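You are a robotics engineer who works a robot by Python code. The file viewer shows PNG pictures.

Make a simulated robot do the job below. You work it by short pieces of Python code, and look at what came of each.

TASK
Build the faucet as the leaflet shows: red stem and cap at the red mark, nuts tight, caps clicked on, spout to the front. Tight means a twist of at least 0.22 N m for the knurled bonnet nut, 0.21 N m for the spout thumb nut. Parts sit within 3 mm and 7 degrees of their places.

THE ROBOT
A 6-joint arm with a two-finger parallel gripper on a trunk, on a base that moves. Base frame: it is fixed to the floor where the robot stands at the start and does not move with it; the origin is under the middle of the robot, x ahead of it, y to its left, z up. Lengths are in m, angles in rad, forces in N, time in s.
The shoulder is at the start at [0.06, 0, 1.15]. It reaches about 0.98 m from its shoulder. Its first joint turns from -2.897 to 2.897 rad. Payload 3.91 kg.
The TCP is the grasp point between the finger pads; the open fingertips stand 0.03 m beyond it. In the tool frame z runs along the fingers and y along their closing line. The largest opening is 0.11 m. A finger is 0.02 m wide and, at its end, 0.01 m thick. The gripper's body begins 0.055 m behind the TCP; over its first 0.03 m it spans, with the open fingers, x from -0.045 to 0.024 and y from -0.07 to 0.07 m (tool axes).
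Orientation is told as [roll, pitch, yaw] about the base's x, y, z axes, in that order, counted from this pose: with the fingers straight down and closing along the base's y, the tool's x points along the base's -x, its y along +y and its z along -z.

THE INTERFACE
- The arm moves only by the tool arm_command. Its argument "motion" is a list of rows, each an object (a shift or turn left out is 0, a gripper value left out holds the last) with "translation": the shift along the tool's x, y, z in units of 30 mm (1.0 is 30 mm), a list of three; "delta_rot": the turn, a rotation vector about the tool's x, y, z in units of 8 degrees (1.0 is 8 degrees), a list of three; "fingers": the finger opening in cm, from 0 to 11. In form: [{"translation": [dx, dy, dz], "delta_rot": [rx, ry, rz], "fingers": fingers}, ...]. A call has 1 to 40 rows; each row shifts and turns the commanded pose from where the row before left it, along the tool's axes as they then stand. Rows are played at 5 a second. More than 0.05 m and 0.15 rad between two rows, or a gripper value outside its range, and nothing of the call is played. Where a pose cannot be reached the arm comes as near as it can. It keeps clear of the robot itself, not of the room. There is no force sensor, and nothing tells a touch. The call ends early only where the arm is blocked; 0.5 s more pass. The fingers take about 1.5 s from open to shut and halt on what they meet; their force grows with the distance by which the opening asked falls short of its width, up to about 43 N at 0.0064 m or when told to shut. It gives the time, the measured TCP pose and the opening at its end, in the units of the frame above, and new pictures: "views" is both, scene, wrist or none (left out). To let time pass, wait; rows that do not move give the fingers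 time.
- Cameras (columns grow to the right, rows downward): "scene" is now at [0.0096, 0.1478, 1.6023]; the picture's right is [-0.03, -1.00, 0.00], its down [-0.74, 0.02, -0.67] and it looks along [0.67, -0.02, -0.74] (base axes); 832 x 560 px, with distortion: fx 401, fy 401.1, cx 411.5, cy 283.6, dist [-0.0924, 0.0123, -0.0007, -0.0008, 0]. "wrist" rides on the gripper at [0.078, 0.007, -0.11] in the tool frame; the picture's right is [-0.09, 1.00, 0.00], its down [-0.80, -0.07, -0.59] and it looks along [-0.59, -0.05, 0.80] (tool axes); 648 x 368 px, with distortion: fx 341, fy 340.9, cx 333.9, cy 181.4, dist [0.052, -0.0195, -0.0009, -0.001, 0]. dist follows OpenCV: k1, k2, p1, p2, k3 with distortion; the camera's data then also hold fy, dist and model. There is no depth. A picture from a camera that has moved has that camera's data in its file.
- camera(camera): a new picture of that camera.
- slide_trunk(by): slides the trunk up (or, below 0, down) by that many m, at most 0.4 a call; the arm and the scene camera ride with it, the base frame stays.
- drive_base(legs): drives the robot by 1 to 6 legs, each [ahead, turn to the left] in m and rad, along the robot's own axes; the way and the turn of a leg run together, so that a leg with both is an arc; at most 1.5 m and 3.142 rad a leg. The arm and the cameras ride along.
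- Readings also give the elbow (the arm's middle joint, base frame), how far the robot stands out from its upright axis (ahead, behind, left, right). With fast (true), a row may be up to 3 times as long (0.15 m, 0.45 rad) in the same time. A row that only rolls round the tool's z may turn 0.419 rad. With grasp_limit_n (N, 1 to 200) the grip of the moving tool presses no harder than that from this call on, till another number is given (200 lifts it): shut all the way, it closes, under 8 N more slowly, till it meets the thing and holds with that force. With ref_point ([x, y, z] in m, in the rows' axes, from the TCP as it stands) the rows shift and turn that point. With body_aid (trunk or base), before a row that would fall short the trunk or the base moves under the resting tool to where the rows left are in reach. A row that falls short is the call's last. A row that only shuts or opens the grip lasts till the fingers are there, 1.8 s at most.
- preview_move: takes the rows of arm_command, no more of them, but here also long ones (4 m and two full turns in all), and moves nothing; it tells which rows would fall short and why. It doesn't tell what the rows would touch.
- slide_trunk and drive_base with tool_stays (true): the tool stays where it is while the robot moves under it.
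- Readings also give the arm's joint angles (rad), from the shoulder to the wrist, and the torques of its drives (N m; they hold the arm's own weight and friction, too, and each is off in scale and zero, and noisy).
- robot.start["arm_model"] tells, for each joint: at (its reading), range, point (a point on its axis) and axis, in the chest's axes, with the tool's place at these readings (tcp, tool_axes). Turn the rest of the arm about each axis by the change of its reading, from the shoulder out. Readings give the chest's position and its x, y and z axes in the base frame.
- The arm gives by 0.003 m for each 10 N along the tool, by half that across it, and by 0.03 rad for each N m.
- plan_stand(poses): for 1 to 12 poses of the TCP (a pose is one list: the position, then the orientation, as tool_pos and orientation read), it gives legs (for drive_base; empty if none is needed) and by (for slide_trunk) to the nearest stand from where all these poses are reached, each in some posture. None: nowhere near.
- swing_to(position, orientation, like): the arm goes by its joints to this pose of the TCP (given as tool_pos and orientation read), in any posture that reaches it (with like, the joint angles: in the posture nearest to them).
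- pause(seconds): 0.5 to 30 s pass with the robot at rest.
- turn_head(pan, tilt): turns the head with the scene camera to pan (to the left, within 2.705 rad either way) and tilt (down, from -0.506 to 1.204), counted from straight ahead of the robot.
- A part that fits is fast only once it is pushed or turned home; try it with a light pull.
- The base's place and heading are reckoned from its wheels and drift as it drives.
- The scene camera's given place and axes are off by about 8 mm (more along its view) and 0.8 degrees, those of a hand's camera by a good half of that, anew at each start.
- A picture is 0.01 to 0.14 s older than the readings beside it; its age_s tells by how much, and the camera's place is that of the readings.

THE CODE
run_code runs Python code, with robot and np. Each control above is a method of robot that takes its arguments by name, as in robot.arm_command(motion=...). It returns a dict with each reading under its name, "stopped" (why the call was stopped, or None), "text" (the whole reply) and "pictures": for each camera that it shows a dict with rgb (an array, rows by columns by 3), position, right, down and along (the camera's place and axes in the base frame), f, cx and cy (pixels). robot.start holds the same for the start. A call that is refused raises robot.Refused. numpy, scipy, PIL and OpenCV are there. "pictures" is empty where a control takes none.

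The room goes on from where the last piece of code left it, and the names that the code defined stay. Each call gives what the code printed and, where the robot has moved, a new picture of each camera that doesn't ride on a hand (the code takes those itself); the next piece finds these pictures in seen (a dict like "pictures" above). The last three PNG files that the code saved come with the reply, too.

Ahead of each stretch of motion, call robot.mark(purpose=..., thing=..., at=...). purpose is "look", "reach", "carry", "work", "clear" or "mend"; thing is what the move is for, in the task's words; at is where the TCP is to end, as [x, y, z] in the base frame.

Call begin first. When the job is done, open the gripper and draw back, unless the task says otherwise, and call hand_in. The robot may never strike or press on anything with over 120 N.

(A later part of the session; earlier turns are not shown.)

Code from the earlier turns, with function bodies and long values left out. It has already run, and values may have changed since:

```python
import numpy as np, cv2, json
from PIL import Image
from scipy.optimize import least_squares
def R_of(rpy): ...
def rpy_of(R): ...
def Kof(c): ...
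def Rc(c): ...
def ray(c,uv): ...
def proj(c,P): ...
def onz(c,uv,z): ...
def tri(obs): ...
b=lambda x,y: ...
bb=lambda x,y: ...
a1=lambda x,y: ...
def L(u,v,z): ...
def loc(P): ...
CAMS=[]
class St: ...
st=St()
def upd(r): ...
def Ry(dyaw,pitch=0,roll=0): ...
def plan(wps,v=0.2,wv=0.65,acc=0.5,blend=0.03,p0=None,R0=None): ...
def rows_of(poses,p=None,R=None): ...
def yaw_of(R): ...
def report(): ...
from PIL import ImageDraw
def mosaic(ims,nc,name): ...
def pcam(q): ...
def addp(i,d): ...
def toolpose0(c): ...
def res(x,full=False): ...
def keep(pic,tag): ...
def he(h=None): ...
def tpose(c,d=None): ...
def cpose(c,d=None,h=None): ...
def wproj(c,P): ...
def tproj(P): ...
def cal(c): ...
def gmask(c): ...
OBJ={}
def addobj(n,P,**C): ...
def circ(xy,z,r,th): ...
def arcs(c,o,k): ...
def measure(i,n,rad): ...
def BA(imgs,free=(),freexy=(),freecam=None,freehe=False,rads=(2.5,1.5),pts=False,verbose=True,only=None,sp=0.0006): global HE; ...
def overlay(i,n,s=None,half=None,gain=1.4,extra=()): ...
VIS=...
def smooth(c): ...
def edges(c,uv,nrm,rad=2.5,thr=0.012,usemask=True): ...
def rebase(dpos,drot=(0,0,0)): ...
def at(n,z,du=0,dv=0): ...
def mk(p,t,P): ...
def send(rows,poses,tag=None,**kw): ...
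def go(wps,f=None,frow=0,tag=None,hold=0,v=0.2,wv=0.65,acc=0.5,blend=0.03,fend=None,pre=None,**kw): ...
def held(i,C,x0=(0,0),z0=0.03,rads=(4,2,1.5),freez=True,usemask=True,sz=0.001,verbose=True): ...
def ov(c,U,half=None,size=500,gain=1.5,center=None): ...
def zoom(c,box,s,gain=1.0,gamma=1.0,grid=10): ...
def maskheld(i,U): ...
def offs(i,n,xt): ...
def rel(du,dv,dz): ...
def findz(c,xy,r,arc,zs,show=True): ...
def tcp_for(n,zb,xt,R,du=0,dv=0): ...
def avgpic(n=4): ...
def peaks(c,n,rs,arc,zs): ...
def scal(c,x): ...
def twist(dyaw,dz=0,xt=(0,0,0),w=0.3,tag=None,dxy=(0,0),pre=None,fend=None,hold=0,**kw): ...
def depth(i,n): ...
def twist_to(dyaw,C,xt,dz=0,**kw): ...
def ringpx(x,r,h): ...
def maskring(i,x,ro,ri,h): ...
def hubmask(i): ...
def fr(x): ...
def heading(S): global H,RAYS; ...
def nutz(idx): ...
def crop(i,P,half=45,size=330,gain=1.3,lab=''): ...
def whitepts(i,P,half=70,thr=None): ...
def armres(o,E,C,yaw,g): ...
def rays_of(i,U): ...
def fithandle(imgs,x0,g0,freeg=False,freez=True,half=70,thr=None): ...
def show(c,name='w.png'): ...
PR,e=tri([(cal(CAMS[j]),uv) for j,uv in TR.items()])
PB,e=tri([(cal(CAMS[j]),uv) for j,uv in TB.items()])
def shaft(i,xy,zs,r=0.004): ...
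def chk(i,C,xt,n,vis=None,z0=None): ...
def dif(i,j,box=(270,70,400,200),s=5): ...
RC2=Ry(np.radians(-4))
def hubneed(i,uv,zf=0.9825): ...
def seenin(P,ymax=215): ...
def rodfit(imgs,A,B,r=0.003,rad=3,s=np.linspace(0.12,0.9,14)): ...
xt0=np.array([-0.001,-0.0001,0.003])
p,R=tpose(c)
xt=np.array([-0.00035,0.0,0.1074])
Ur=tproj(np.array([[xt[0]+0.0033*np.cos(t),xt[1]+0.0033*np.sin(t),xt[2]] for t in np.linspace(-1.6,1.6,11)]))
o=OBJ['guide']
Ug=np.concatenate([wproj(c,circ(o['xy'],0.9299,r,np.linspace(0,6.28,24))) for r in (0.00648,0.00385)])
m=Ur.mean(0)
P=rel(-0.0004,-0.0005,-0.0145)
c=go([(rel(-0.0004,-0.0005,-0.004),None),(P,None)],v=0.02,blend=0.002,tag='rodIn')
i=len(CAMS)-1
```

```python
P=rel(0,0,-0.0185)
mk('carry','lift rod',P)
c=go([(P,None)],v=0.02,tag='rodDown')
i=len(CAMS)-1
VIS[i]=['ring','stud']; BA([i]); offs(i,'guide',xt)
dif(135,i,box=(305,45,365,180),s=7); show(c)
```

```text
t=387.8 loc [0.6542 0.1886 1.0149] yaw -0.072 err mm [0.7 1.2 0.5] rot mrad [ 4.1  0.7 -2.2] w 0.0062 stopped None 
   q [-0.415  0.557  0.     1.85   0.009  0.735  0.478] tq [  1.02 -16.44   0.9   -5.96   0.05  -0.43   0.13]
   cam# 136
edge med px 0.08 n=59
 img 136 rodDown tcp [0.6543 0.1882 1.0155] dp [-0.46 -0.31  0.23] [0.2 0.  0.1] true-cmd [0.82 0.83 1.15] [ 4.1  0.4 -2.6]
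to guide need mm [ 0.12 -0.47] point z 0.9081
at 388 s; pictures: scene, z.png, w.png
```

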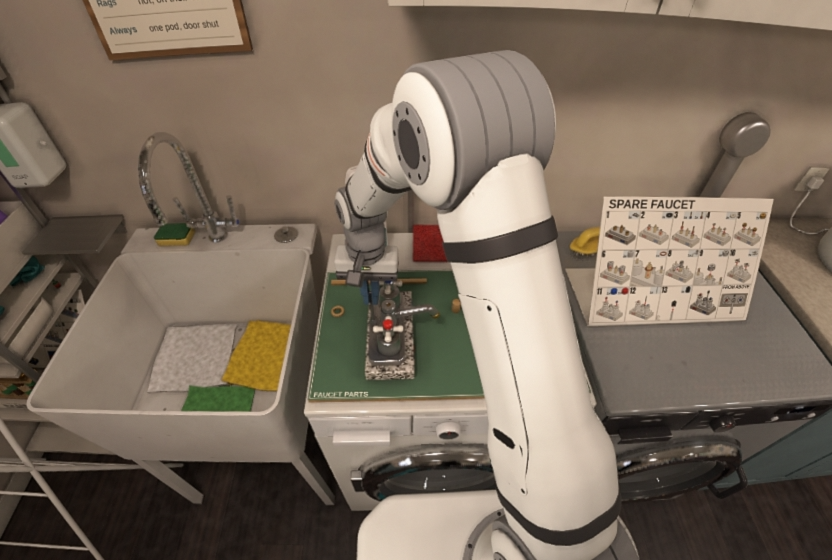

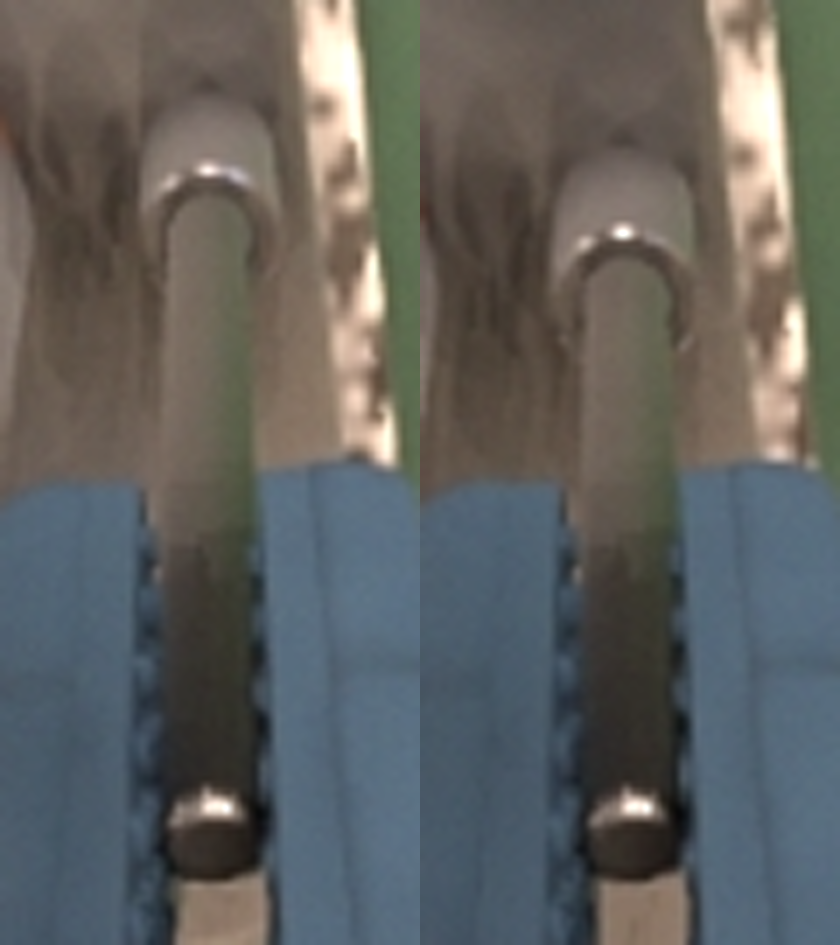

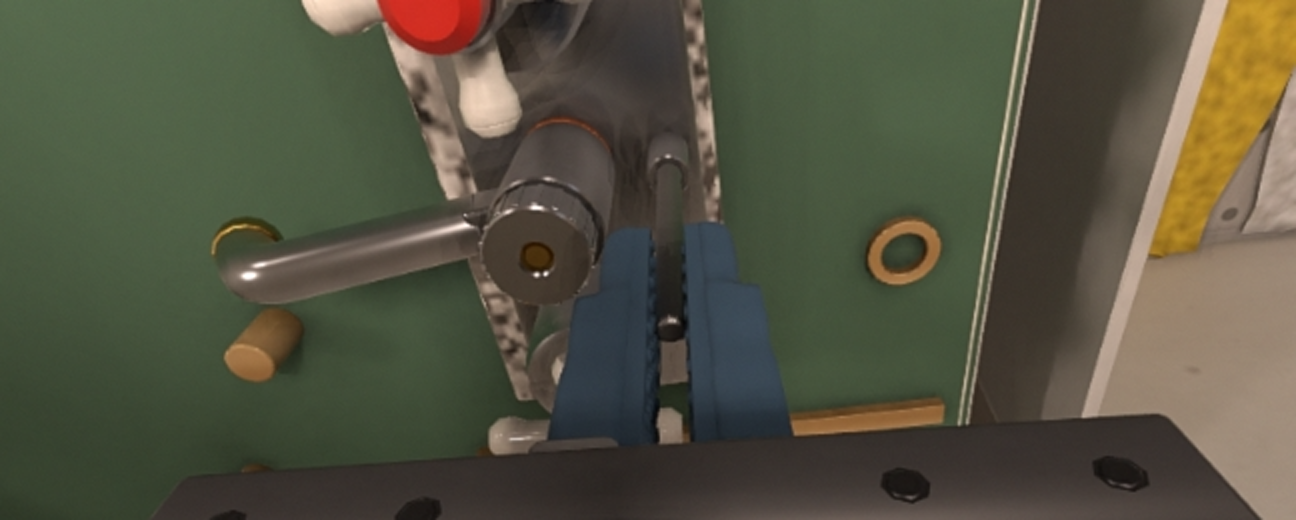

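```python
def edgepts(i,pts,nrm,rad=3):
    E,ok=edges(CAMS[i],np.array(pts,float),np.array(nrm,float),rad,usemask=False);return E[ok]
ims=[zoom(CAMS[136],(95,85,265,165),7,1.4),zoom(CAMS[121],(420,50,530,170),5,1.4)]
ims[0].save('m.png');ims[1].save('z.png')
```

```text
at 388 s; pictures: m.png, z.png
```

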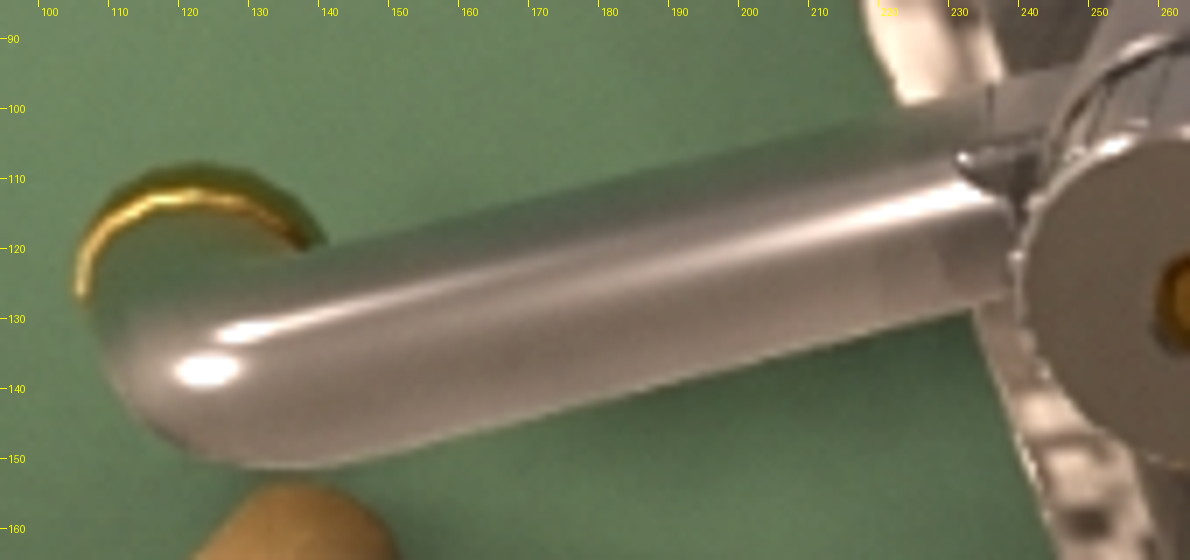

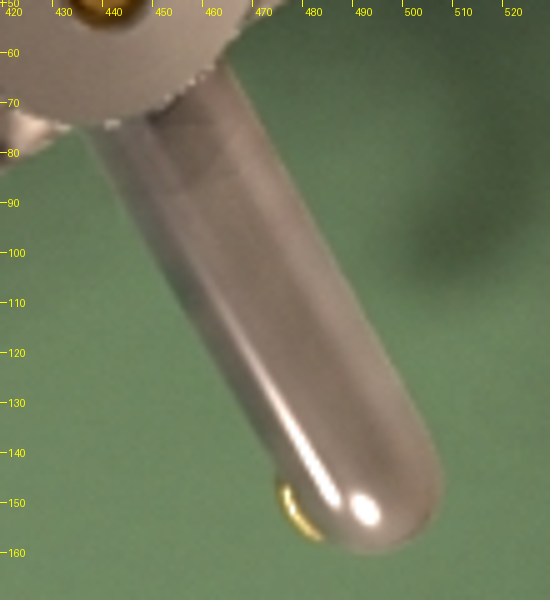

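```python
SILs={136:[(150,117.6),(180,110.3),(210,102.8),(155,147.8),(185,140.2),(215,132.7)],121:[(443.5,88),(457,114),(470,138),(472,77),(485,102),(498,126.5)],104:[(316.4,175),(345.6,175),(315.5,195),(344.0,195),(314.4,218),(342.1,218)]}
RY=[(cal(CAMS[j])['position'],ray(cal(CAMS[j]),np.array(uv,float))) for j in SILs for uv in SILs[j]];H0=at('post',0)
def f(x):
    hd,z0,sl,r,du=x;d=L(np.cos(hd),np.sin(hd),sl);d/=np.linalg.norm(d);A=H0+L(du,0,z0)
    return [abs((A-o)@np.cross(d,e))/np.linalg.norm(np.cross(d,e))-r for o,e in RY]
s=least_squares(f,[np.radians(-89),0.938,0.16,0.008,0],x_scale=[0.01,0.001,0.01,0.001,0.001])
print(np.degrees(s.x[0]),s.x[1:],np.round(np.array(s.fun)*1000,1))
d=PB-PR; print('stems axis deg',np.degrees(np.arctan2(loc(d)[1],loc(d)[0])), 'guide-post', np.degrees(np.arctan2(*loc(at('post',0)-at('guide',0))[1::-1])))
```

```text
-89.33391121957563 [0.937  0.2434 0.0082 0.0009] [ 0.   0.   0.1 -0.   0.   0.1 -0.4  0.   0.2 -0.1 -0.1 -0.1  0.3 -0.2  0.   0.1 -0.2  0.3]
stems axis deg -0.7437891145789465 guide-post -90.60550921161648
at 388 s; pictures: none, as the robot has not moved
```

```python
mk('clear','lift rod',rel(0,0,0.04))
c=go([(rel(0,0,0.002),None)],pre=3.2,v=0.05,tag='rodRel')
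i1=len(CAMS)-1; VIS[i1]=['ring','stud']; BA([i1])
xt0=np.array([-0.001,-0.0001,0.035])
Ph=tcp_for('knob',0.861+0.034,xt0,RC2,du=-0.001)
mk('reach','knob',tcp_for('knob',0.861,xt0,RC2))
c=go([(rel(0,0,0.05),None),(np.r_[Ph[:2],1.06]+L(0.02,0.06,0),RC2),(Ph+[0,0,0.03],RC2),(Ph,RC2)],tag='hoverKnob',blend=0.02)
show(c); i=len(CAMS)-1
VIS[i]=['knob']; BA([i],rads=(5,2.5,1.5)); offs(i,'knob',xt0)
addobj('rodtop',np.r_[OBJ['guide']['xy'],0],f=(1.0128,0.0023,'all'),t=(1.0118,0.0033,'far'))
mosaic([overlay(i1,'rodtop',450,half=22),overlay(i,'knob',450,gain=2)],2,'m.png'); dif(136,i1,box=(305,45,365,180),s=7)
```

```text
t=389.0 loc [0.6542 0.1888 1.0144] yaw -0.072 err mm [ 0.7  1.4 -2. ] rot mrad [-4.   0.3 -2.2] w 0.0320 stopped None 
   q [-0.419  0.559  0.     1.848 -0.003  0.738  0.49 ] tq [  0.2  -20.02   0.74  -7.68   0.13  -0.28   0.2 ]
   cam# 137
edge med px 0.12 n=48
 img 137 rodRel tcp [0.6545 0.1886 1.0147] dp [ 0.39 -0.22 -0.1 ] [-0.1 -0.4 -0.4] true-cmd [ 1.01  1.21 -1.74] [-3.5 -0.  -2.2]
t=392.4 loc [ 0.5443 -0.1543  0.9278] yaw -0.071 err mm [ 1.3  1.1 -2.2] rot mrad [ 0.9 -1.1 -1.2] w 0.0320 stopped None 
   q [ 0.349  0.541  0.     2.286 -0.002  0.312 -0.278] tq [  0.86 -16.58   0.77  -4.49   0.09  -0.36   0.11]
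   cam# 138
edge med px 0.25 n=76
 img 138 hoverKnob tcp [ 0.5444 -0.1547  0.9271] dp [-0.16 -0.14 -0.17] [-0. -0. -0.] true-cmd [ 1.36  0.76 -2.88] [-0.3 -0.9 -1.9]
to knob need mm [-0.4  -0.74] point z 0.8921
at 392 s; pictures: scene, w.png, m.png, z.png
```

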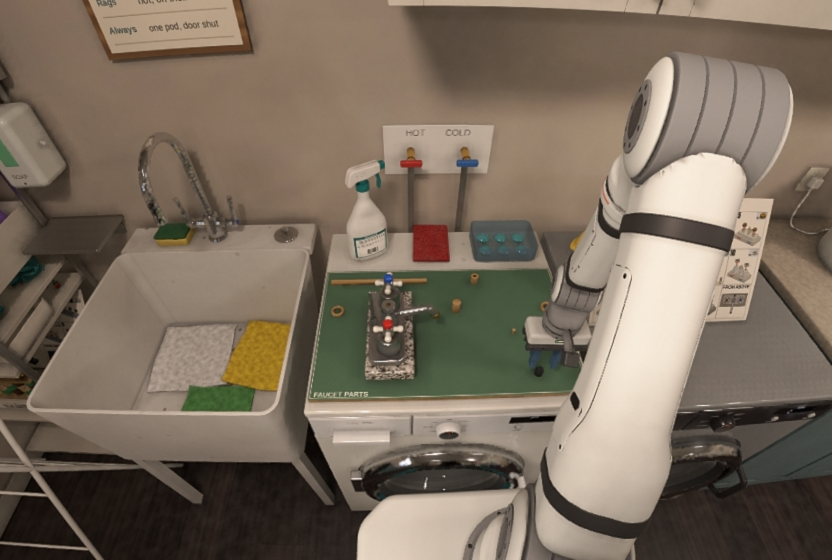

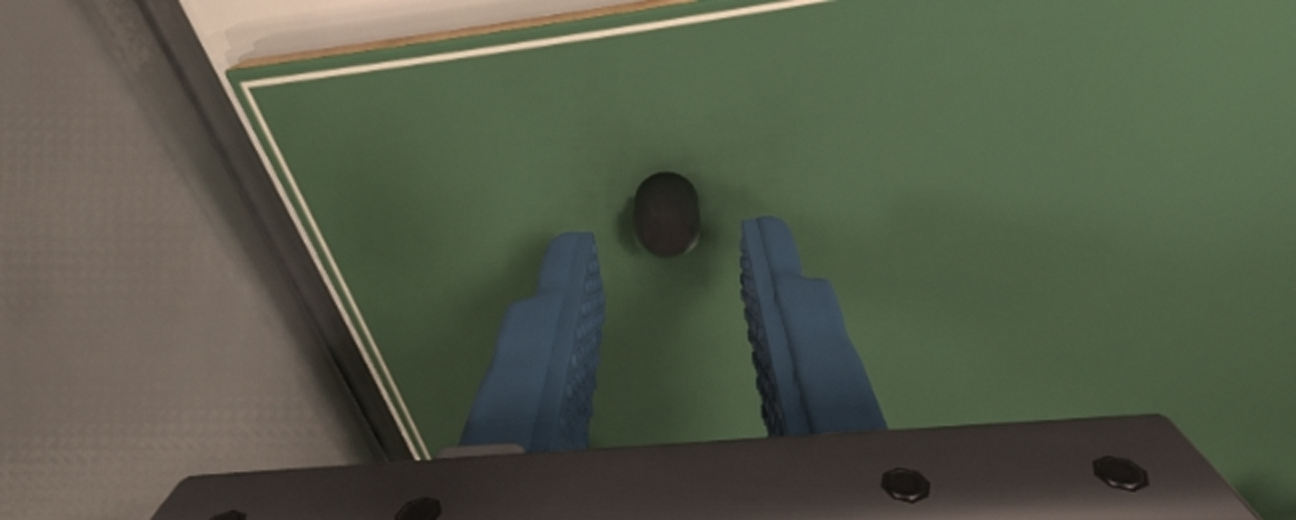

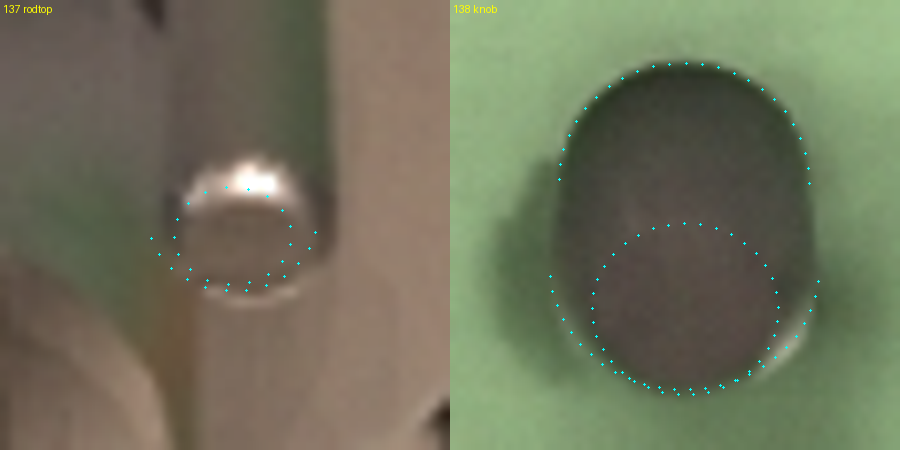

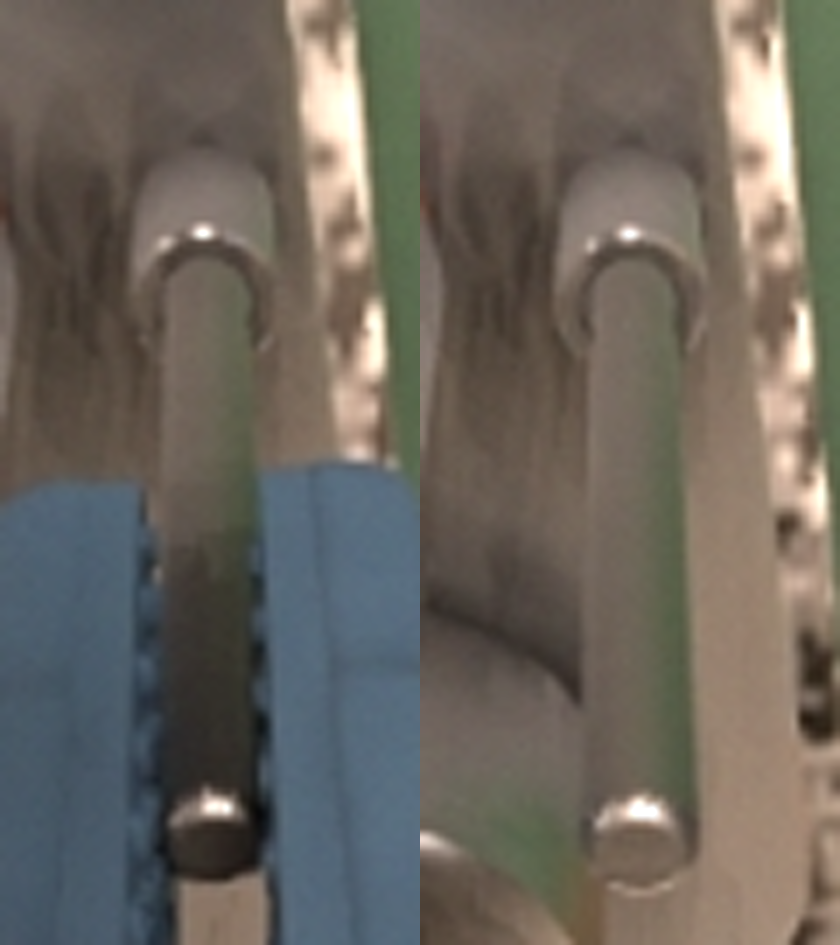

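```python
VIS[137]=['rodtop']; BA([137],freexy=['rodtop'],freecam=[],only=['rodtop'],rads=(2.5,1.5))
P=rel(-0.0002,-0.0005,-0.0325)
mk('reach','knob',P)
c=go([(P,None)],v=0.07,fend=0,grasp_limit_n=25,tag='gripKnob')
show(c); i=len(CAMS)-1
KN={'f':(0.0199,0.00606,'all'),'t':(0.0135,0.009,'far'),'b':(0.0,0.0089,'near')}
p,R=tpose(c)
x_,U=held(i,KN,x0=(-0.001,-0.0001),z0=p[2]-0.8614,usemask=False,freez=False)
mosaic([ov(c,U,34,500,2.5),overlay(137,'rodtop',500,half=16)],2,'m.png')
```

```text
edge med px 0.33 n=27
  rodtop [0.6552 0.1885] sd [0.13 0.14] {'f': (1.0128, 2.3), 't': (1.0118, 3.3)}
t=394.8 loc [ 0.5434 -0.1562  0.8951] yaw -0.071 err mm [ 0.6 -0.2 -2.4] rot mrad [ 1.1  0.9 -1.2] w 0.0164 stopped None 
   q [ 0.351  0.627  0.     2.279 -0.003  0.236 -0.278] tq [  0.07 -17.     0.77  -4.56   0.13  -0.26   0.19]
   cam# 139
held (tool mm) [-1.55 -0.05 33.62] n 133 res 0.55
at 395 s; pictures: scene, w.png, m.png
```

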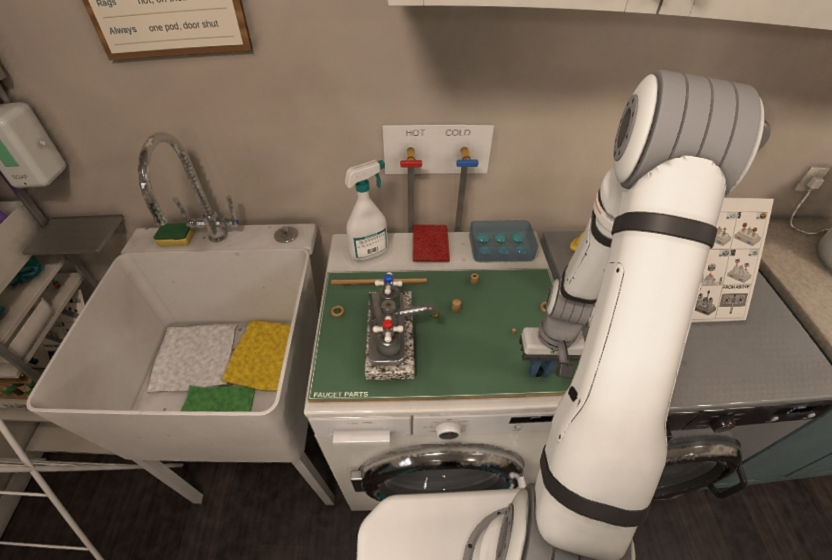

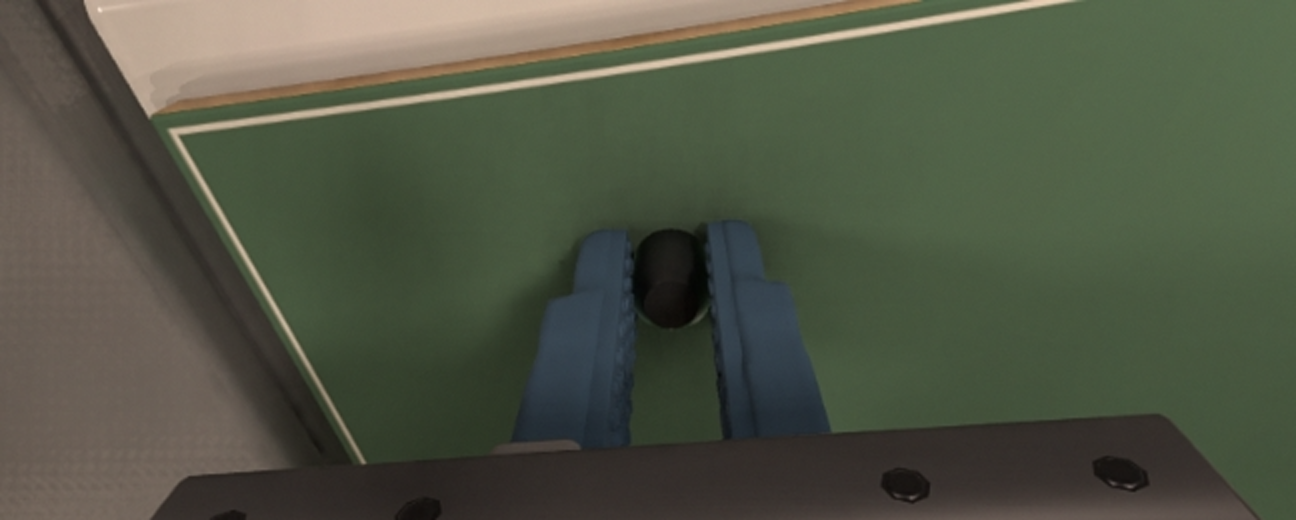

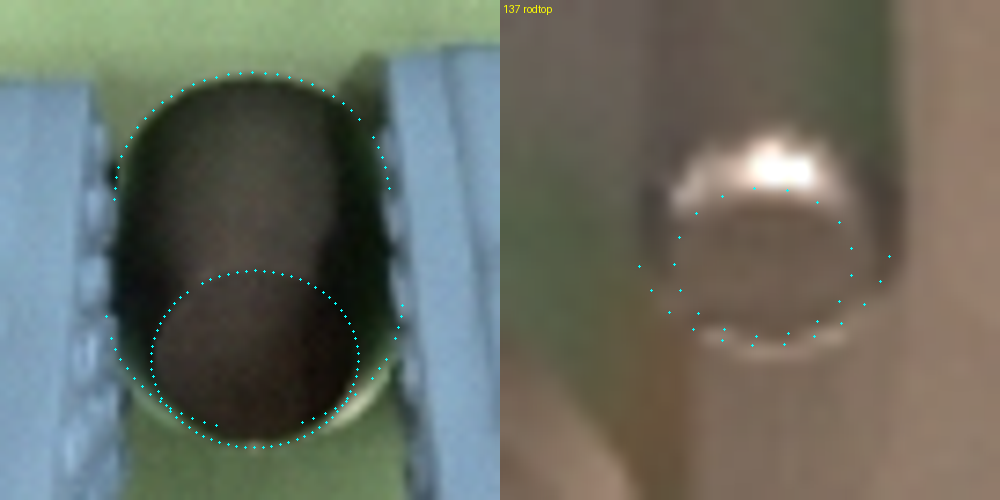

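```python
OBJ['rodtop']['xy']=L(0.6554,0.1887,0)[:2]
xt=np.array([-0.0016,-0.00005,0.0336])
P=tcp_for('rodtop',1.031,xt,RC2,du=-0.001,dv=-0.0003)
mk('carry','knob',tcp_for('rodtop',1.0,xt,RC2))
c=go([(rel(0.01,0.03,0.15),None),(P+[0,0,0.018],RC2),(P,RC2)],tag='knobOver',blend=0.06)
show(c); i=len(CAMS)-1
VIS[i]=['ring','stud']; BA([i]); offs(i,'rodtop',xt)
x_,U=held(i,KN,x0=xt[:2],z0=xt[2],usemask=False,freez=False)
Us=shaft(i,OBJ['rodtop']['xy'],np.linspace(0.98,1.012,9),r=0.0033)
Uf=wproj(c,circ(OBJ['rodtop']['xy'],1.0128,0.0023,np.linspace(0,6.28,16)))
mosaic([ov(c,np.r_[Us,Uf,U],25,600,1.8,center=np.array([335,112])),zoom(c,(310,87,360,137),12,1.8)],2,'m.png')
```

```text
t=398.5 loc [0.6551 0.1903 1.0632] yaw -0.071 err mm [ 2.2  1.8 -1.4] rot mrad [ 1.1  0.9 -1.2] w 0.0164 stopped None 
   q [-0.419  0.483  0.     1.817  0.002  0.843  0.489] tq [  0.59 -19.42   0.52  -8.16   0.24  -0.33   0.11]
   cam# 140
edge med px 0.09 n=52
 img 140 knobOver tcp [0.6549 0.1896 1.0627] dp [-0.41 -0.59 -0.22] [-0.2 -0.1 -0.4] true-cmd [ 2.04  1.05 -1.86] [ 0.1  0.9 -2.8]
to rodtop need mm [-1.01 -0.75] point z 1.0291
held (tool mm) [-1.66 -0.01 33.6 ] n 133 res 0.5
at 398 s; pictures: scene, w.png, m.png
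```

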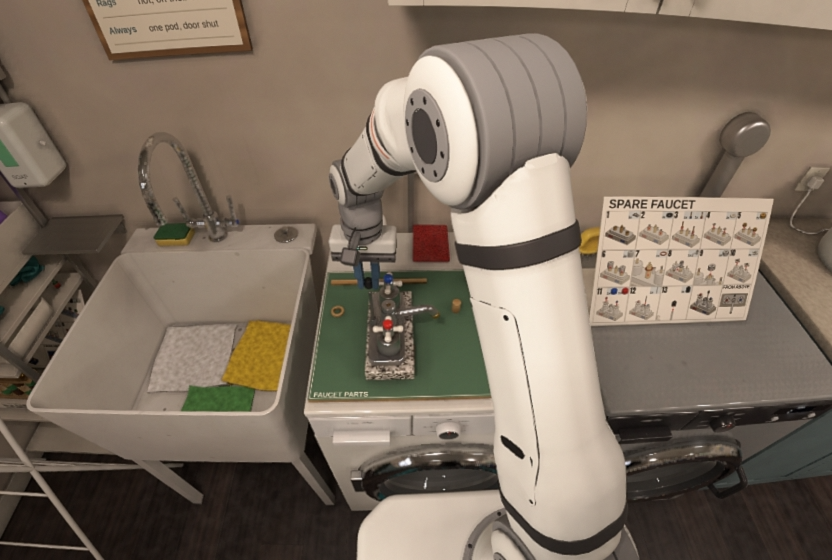

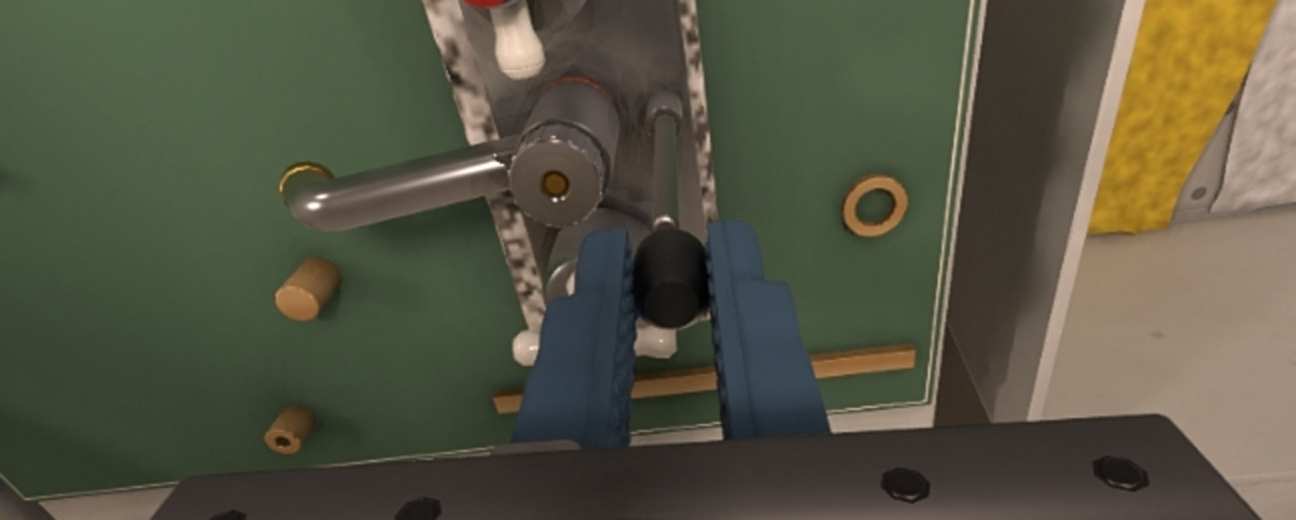

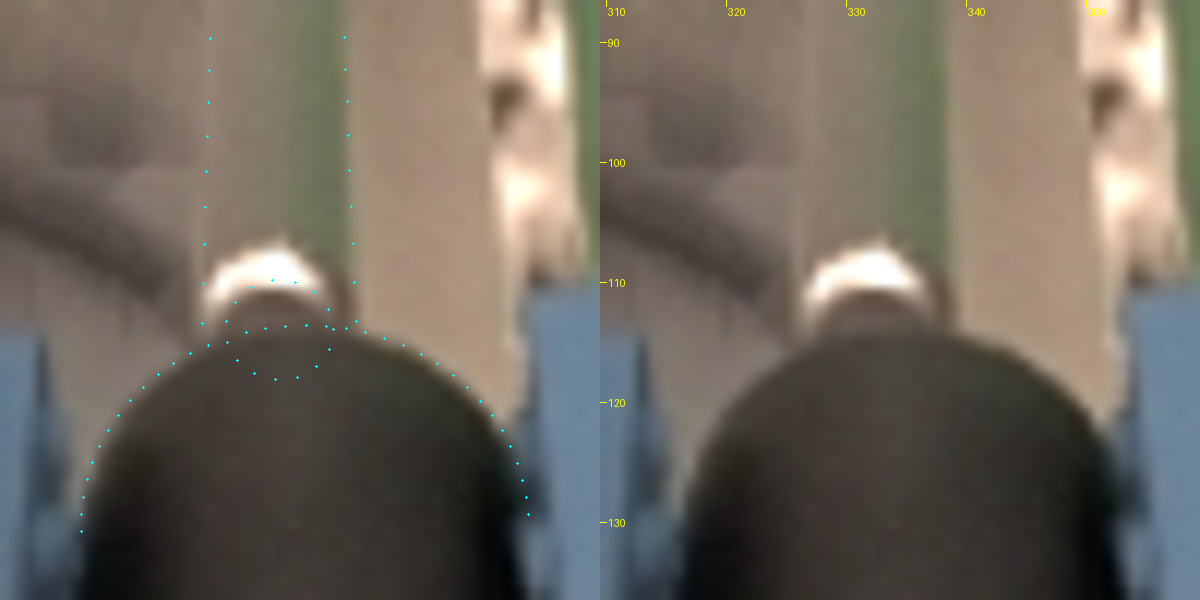

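```python
P=rel(-0.001,-0.0009,-0.022)
mk('carry','knob',P)
c=go([(rel(-0.001,-0.0009,-0.007),None),(P,None)],v=0.025,blend=0.003,tag='knobDown')
i=len(CAMS)-1
VIS[i]=['ring','stud']; BA([i]); offs(i,'rodtop',xt)
dif(140,i,box=(305,40,365,175),s=7)
```

```text
t=400.1 loc [0.6528 0.19   1.0431] yaw -0.071 err mm [1.  2.4 0.5] rot mrad [ 1.1  0.9 -1.2] w 0.0164 stopped None 
   q [-0.421  0.515  0.     1.834  0.     0.794  0.49 ] tq [ -0.16 -18.01   0.8   -7.32   0.13  -0.39   0.22]
   cam# 141
edge med px 0.11 n=54
 img 141 knobDown tcp [0.6534 0.1894 1.0419] dp [ 0.4  -0.66 -0.27] [-0.5 -0.2 -0.4] true-cmd [ 1.57  1.75 -0.75] [ 0.4  0.3 -2.6]
to rodtop need mm [ 0.44 -0.56] point z 1.0083
at 400 s; pictures: scene, z.png
```

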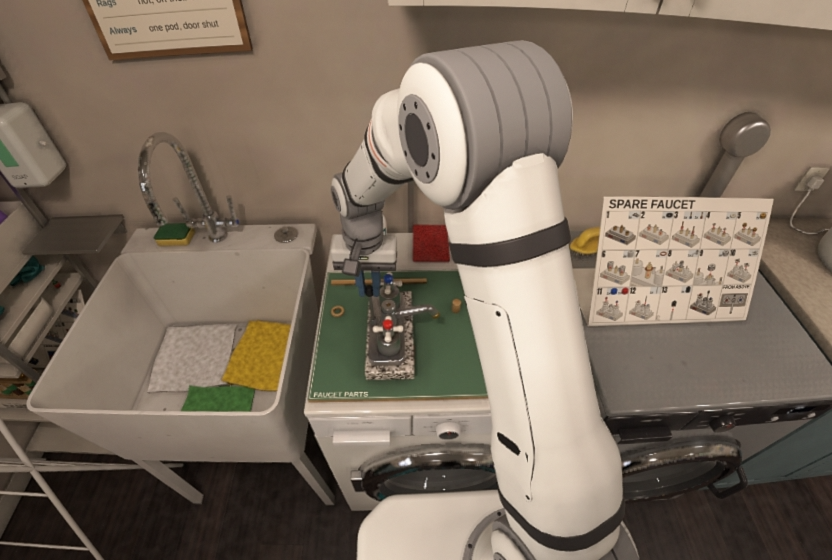

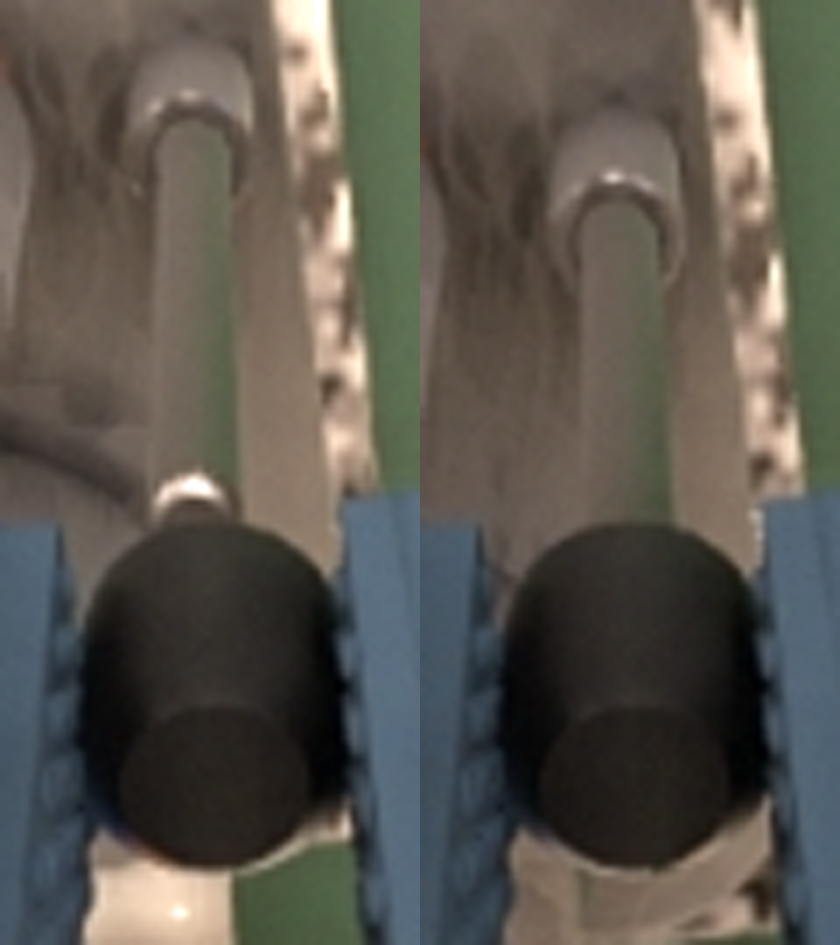

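```python
P=rel(0,-0.001,-0.011)
mk('work','knob',P)
c=go([(rel(0,-0.001,-0.002),None),(P,None)],v=0.015,blend=0.001,tag='knobDown2')
i=len(CAMS)-1
VIS[i]=['ring','stud']; BA([i]); offs(i,'guide',xt)
dif(141,i,box=(305,40,365,175),s=7)
```

```text
t=401.7 loc [0.6526 0.1875 1.0404] yaw -0.071 err mm [0.8 0.8 8.8] rot mrad [ 2.4 -8.2 -1.2] w 0.0169 stopped None 
   q [-0.417  0.517  0.     1.843  0.     0.775  0.487] tq [-0.13 -8.34  0.74 -1.95  0.09 -0.26  0.22]
   cam# 142
edge med px 0.08 n=55
 img 142 knobDown2 tcp [0.6524 0.1878 1.0391] dp [-0.18 -0.43 -0.36] [-0.3 -0.1 -0.3] true-cmd [0.64 1.12 7.49] [ 2.6 -8.2 -2.7]
to guide need mm [0.45 0.44] point z 1.0055
at 402 s; pictures: scene, z.png
```

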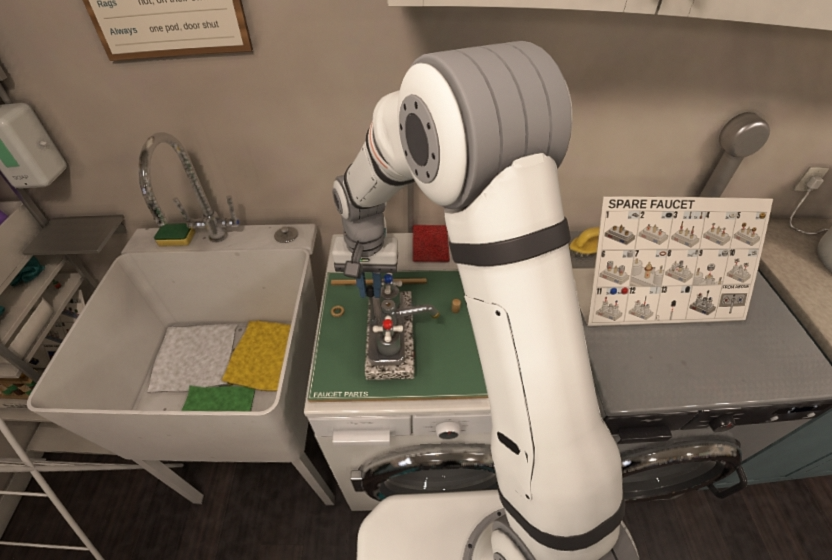

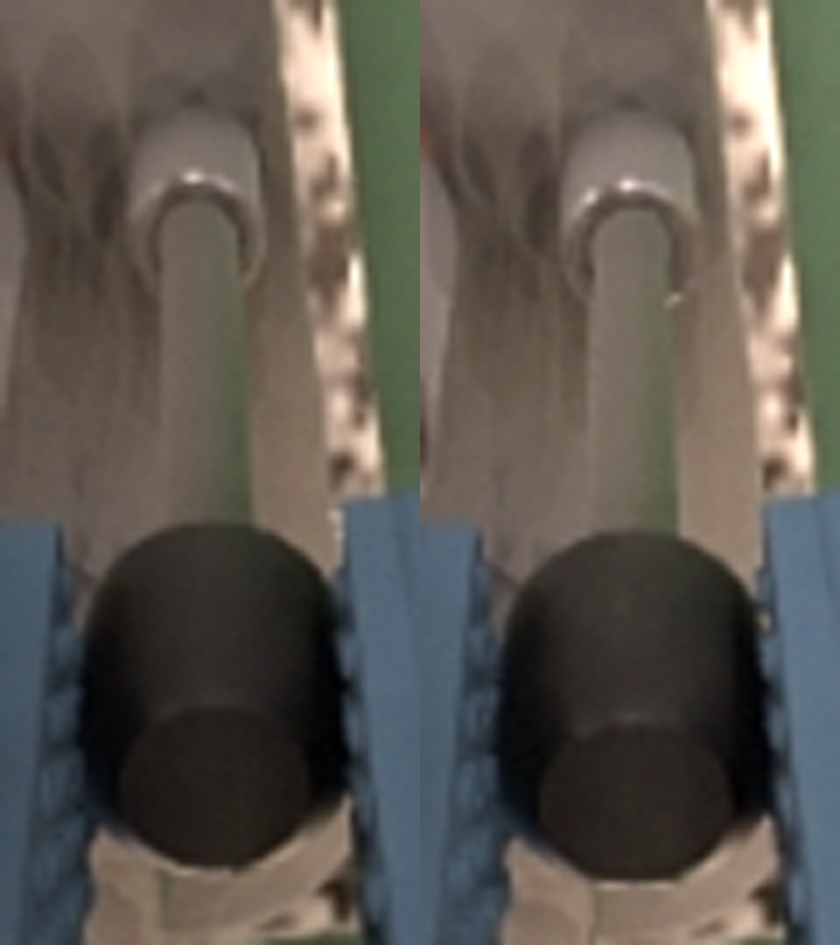

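```python
P=rel(0,0,-0.0045)
mk('work','knob',P)
c=go([(P,None)],v=0.012,tag='knobPress',grasp_limit_n=45,pre=0)
i=len(CAMS)-1
VIS[i]=['ring','stud']; BA([i]); offs(i,'guide',xt)
for j in (141,142,i): x_,U=held(j,KN,x0=xt[:2],z0=0.033,usemask=False,freez=False)
dif(142,i,box=(305,40,365,175),s=7)
```

```text
t=403.2 loc [0.6524 0.187  1.0383] yaw -0.072 err mm [ 0.6  0.4 11.2] rot mrad [ 7.3 -9.5 -2.2] w 0.0161 stopped None 
   q [-0.417  0.517  0.     1.847  0.005  0.768  0.483] tq [-0.37 -3.14  0.86  0.1   0.13 -0.16  0.23]
   cam# 143
edge med px 0.14 n=55
 img 143 knobPress tcp [0.6525 0.1876 1.0384] dp [-0.19  0.12 -0.09] [ 0.1 -0.2 -0.2] true-cmd [ 0.71  0.93 11.32] [ 7.4 -9.3 -2.5]
to guide need mm [0.35 0.47] point z 1.0048
held (tool mm) [-1.34  0.12 33.  ] n 139 res 0.57
held (tool mm) [-2.26 -0.06 33.  ] n 138 res 0.38
held (tool mm) [-2.51 -0.05 33.  ] n 131 res 0.33
at 403 s; pictures: scene, z.png
```

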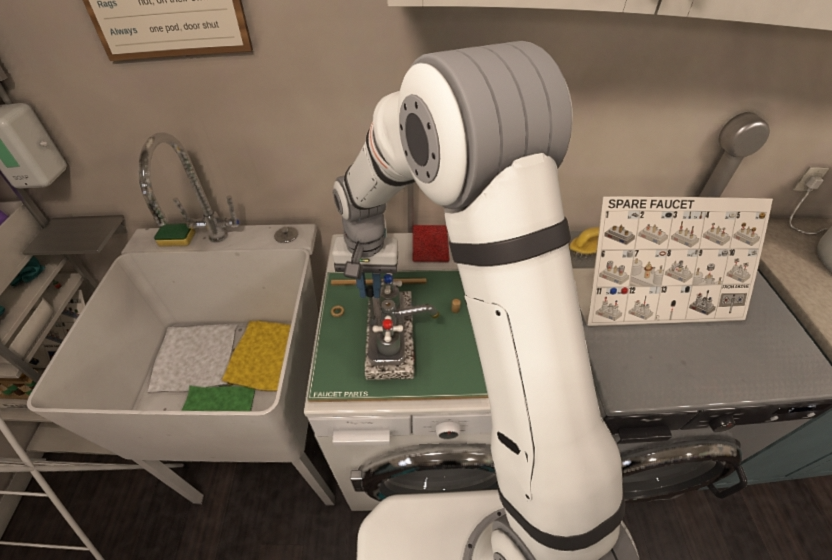

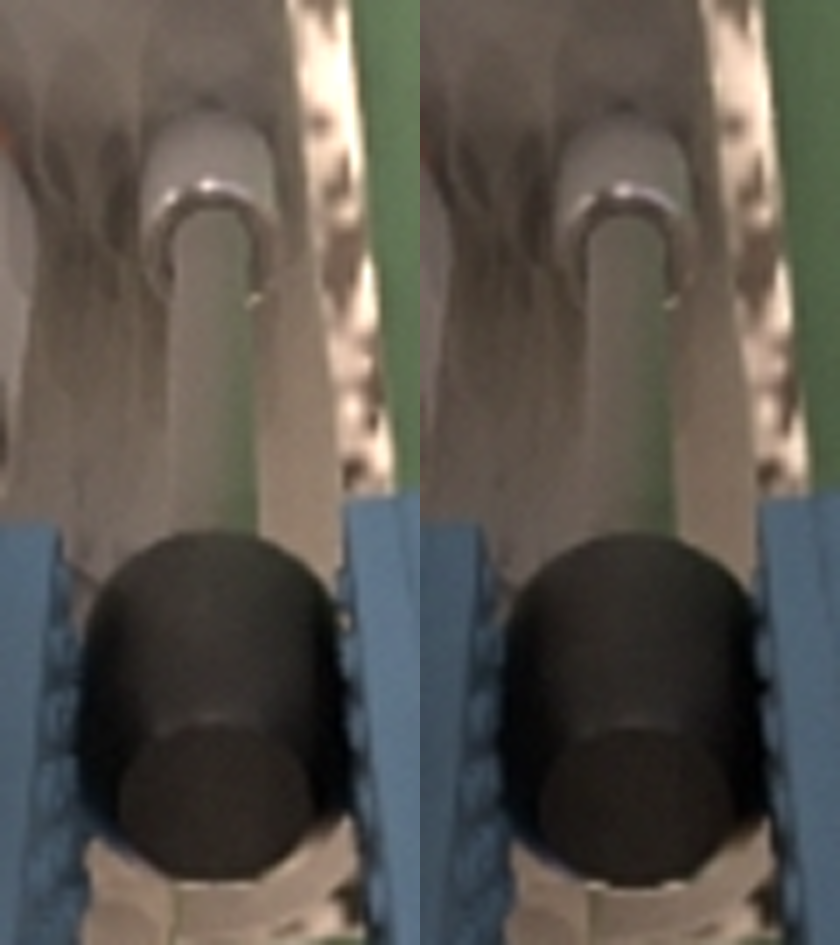

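```python
P=rel(0.0003,0.0003,0.0295)
mk('work','knob',P)
c=go([(P,None)],v=0.03,tag='knobPull')
i=len(CAMS)-1
VIS[i]=['ring','stud']; BA([i]); offs(i,'guide',xt)
Uf=wproj(c,np.concatenate([circ(OBJ['guide']['xy'],1.0128,0.0023,np.linspace(0,6.28,16)),circ(OBJ['guide']['xy'],1.0118,0.0033,np.linspace(0,6.28,16))]))
mosaic([ov(c,Uf,20,500,1.8,center=np.array([335,112]))],1,'m.png')
dif(143,i,box=(305,40,365,175),s=7)
```

```text
t=405.3 loc [0.6526 0.1886 1.0541] yaw -0.072 err mm [ 0.5  1.7 -2.5] rot mrad [ 3.9 -1.3 -2.2] w 0.0161 stopped None 
   q [-0.417  0.49   0.     1.834  0.003  0.815  0.485] tq [  0.15 -18.92   0.69  -8.47   0.21  -0.04   0.14]
   cam# 144
edge med px 0.11 n=53
 img 144 knobPull tcp [0.6527 0.188  1.0543] dp [ 0.12 -0.42  0.13] [-0.  -0.4 -0.4] true-cmd [ 0.58  1.01 -2.27] [ 3.4 -2.  -2.3]
to guide need mm [0.42 0.22] point z 1.0207
at 405 s; pictures: scene, m.png, z.png
```

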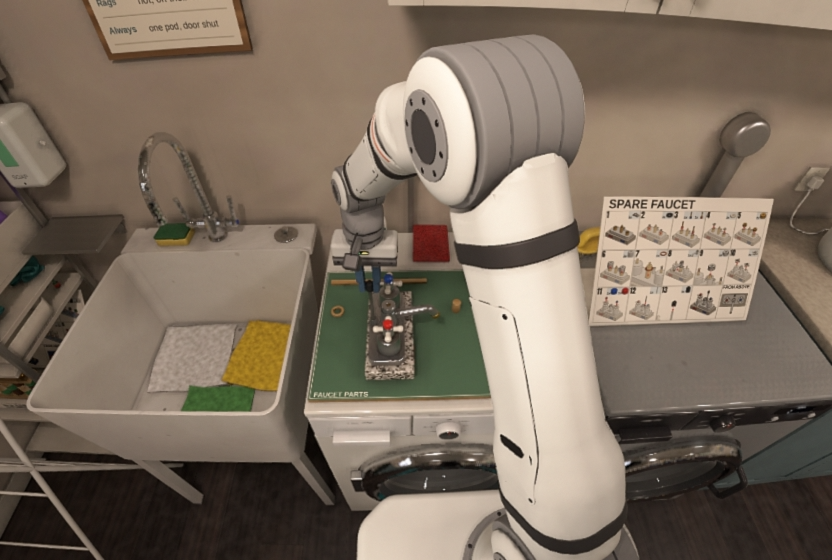

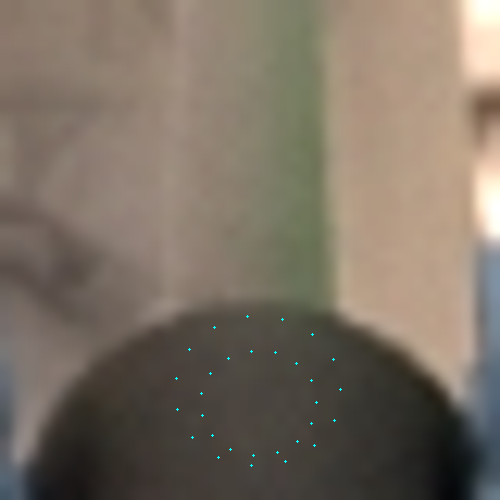

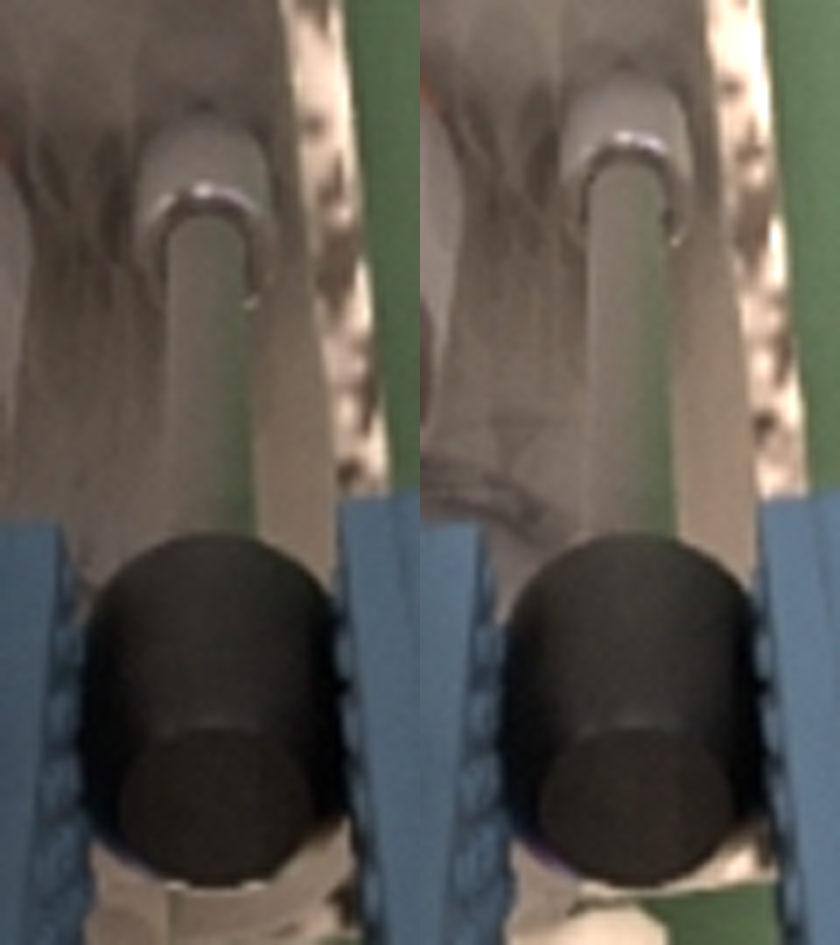

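```python
ims=[]
for j in (137,140,141,142,143,144):
    c=CAMS[j];u=wproj(c,at('guide',0.93)[None])[0]
    M=np.array([[1/14,0,u[0]-15],[0,1/14,u[1]-15]])
    a=cv2.warpAffine(c['rgb'],M,(420,420),flags=cv2.INTER_CUBIC|cv2.WARP_INVERSE_MAP)
    im=Image.fromarray(np.clip((a.astype(float)-40)*2.2,0,255).astype(np.uint8));ImageDraw.Draw(im).text((5,5),str(j),fill=(255,255,0));ims.append(im)
mosaic(ims,3,'m.png')
```

```text
at 405 s; pictures: m.png
```

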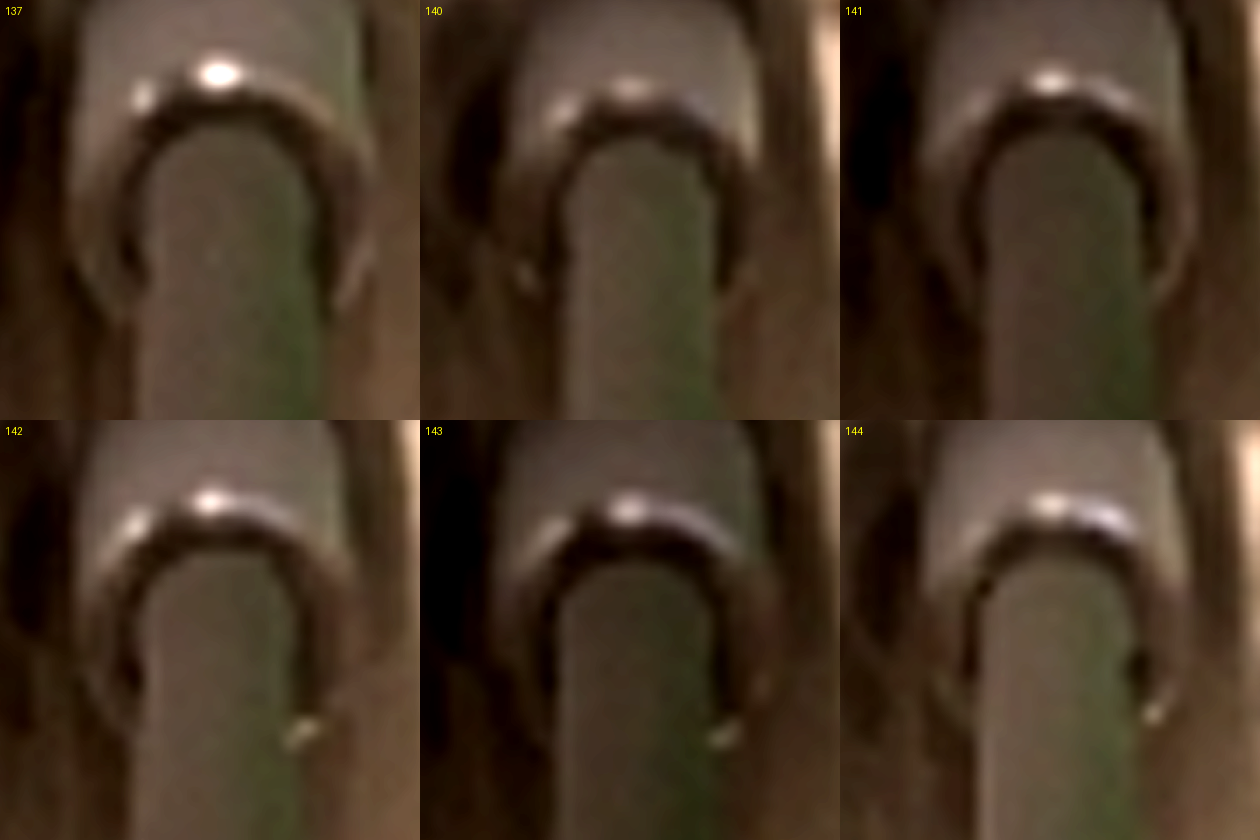

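```python
P=rel(0.0008,0,0.003)
mk('work','knob',P)
c=go([(P,None)],v=0.02,tag='knobPull2')
i=len(CAMS)-1
VIS[i]=['ring','stud']; BA([i]); offs(i,'guide',xt)
Uf=wproj(c,np.concatenate([circ(OBJ['guide']['xy'],1.0128,0.0023,np.linspace(0,6.28,16)),circ(OBJ['guide']['xy'],1.0118,0.0033,np.linspace(0,6.28,16))]))
mosaic([ov(c,Uf,20,500,1.8,center=np.array([335,112]))],1,'m.png')
dif(144,i,box=(305,40,365,175),s=7)
```

```text
t=406.2 loc [0.6536 0.1875 1.0574] yaw -0.072 err mm [ 0.6  0.5 -2.2] rot mrad [ 4.1  0.7 -2.2] w 0.0161 stopped None 
   q [-0.415  0.487  0.     1.827  0.005  0.827  0.482] tq [ -0.06 -19.42   0.61  -8.64   0.12  -0.22   0.21]
   cam# 145
edge med px 0.11 n=52
 img 145 knobPull2 tcp [0.6535 0.1875 1.0577] dp [-0.08 -0.08  0.2 ] [ 0.2 -0.2 -0.2] true-cmd [ 0.63  0.58 -1.88] [ 3.1 -0.  -2.1]
to guide need mm [-0.36  0.66] point z 1.0241
at 406 s; pictures: scene, m.png, z.png
```

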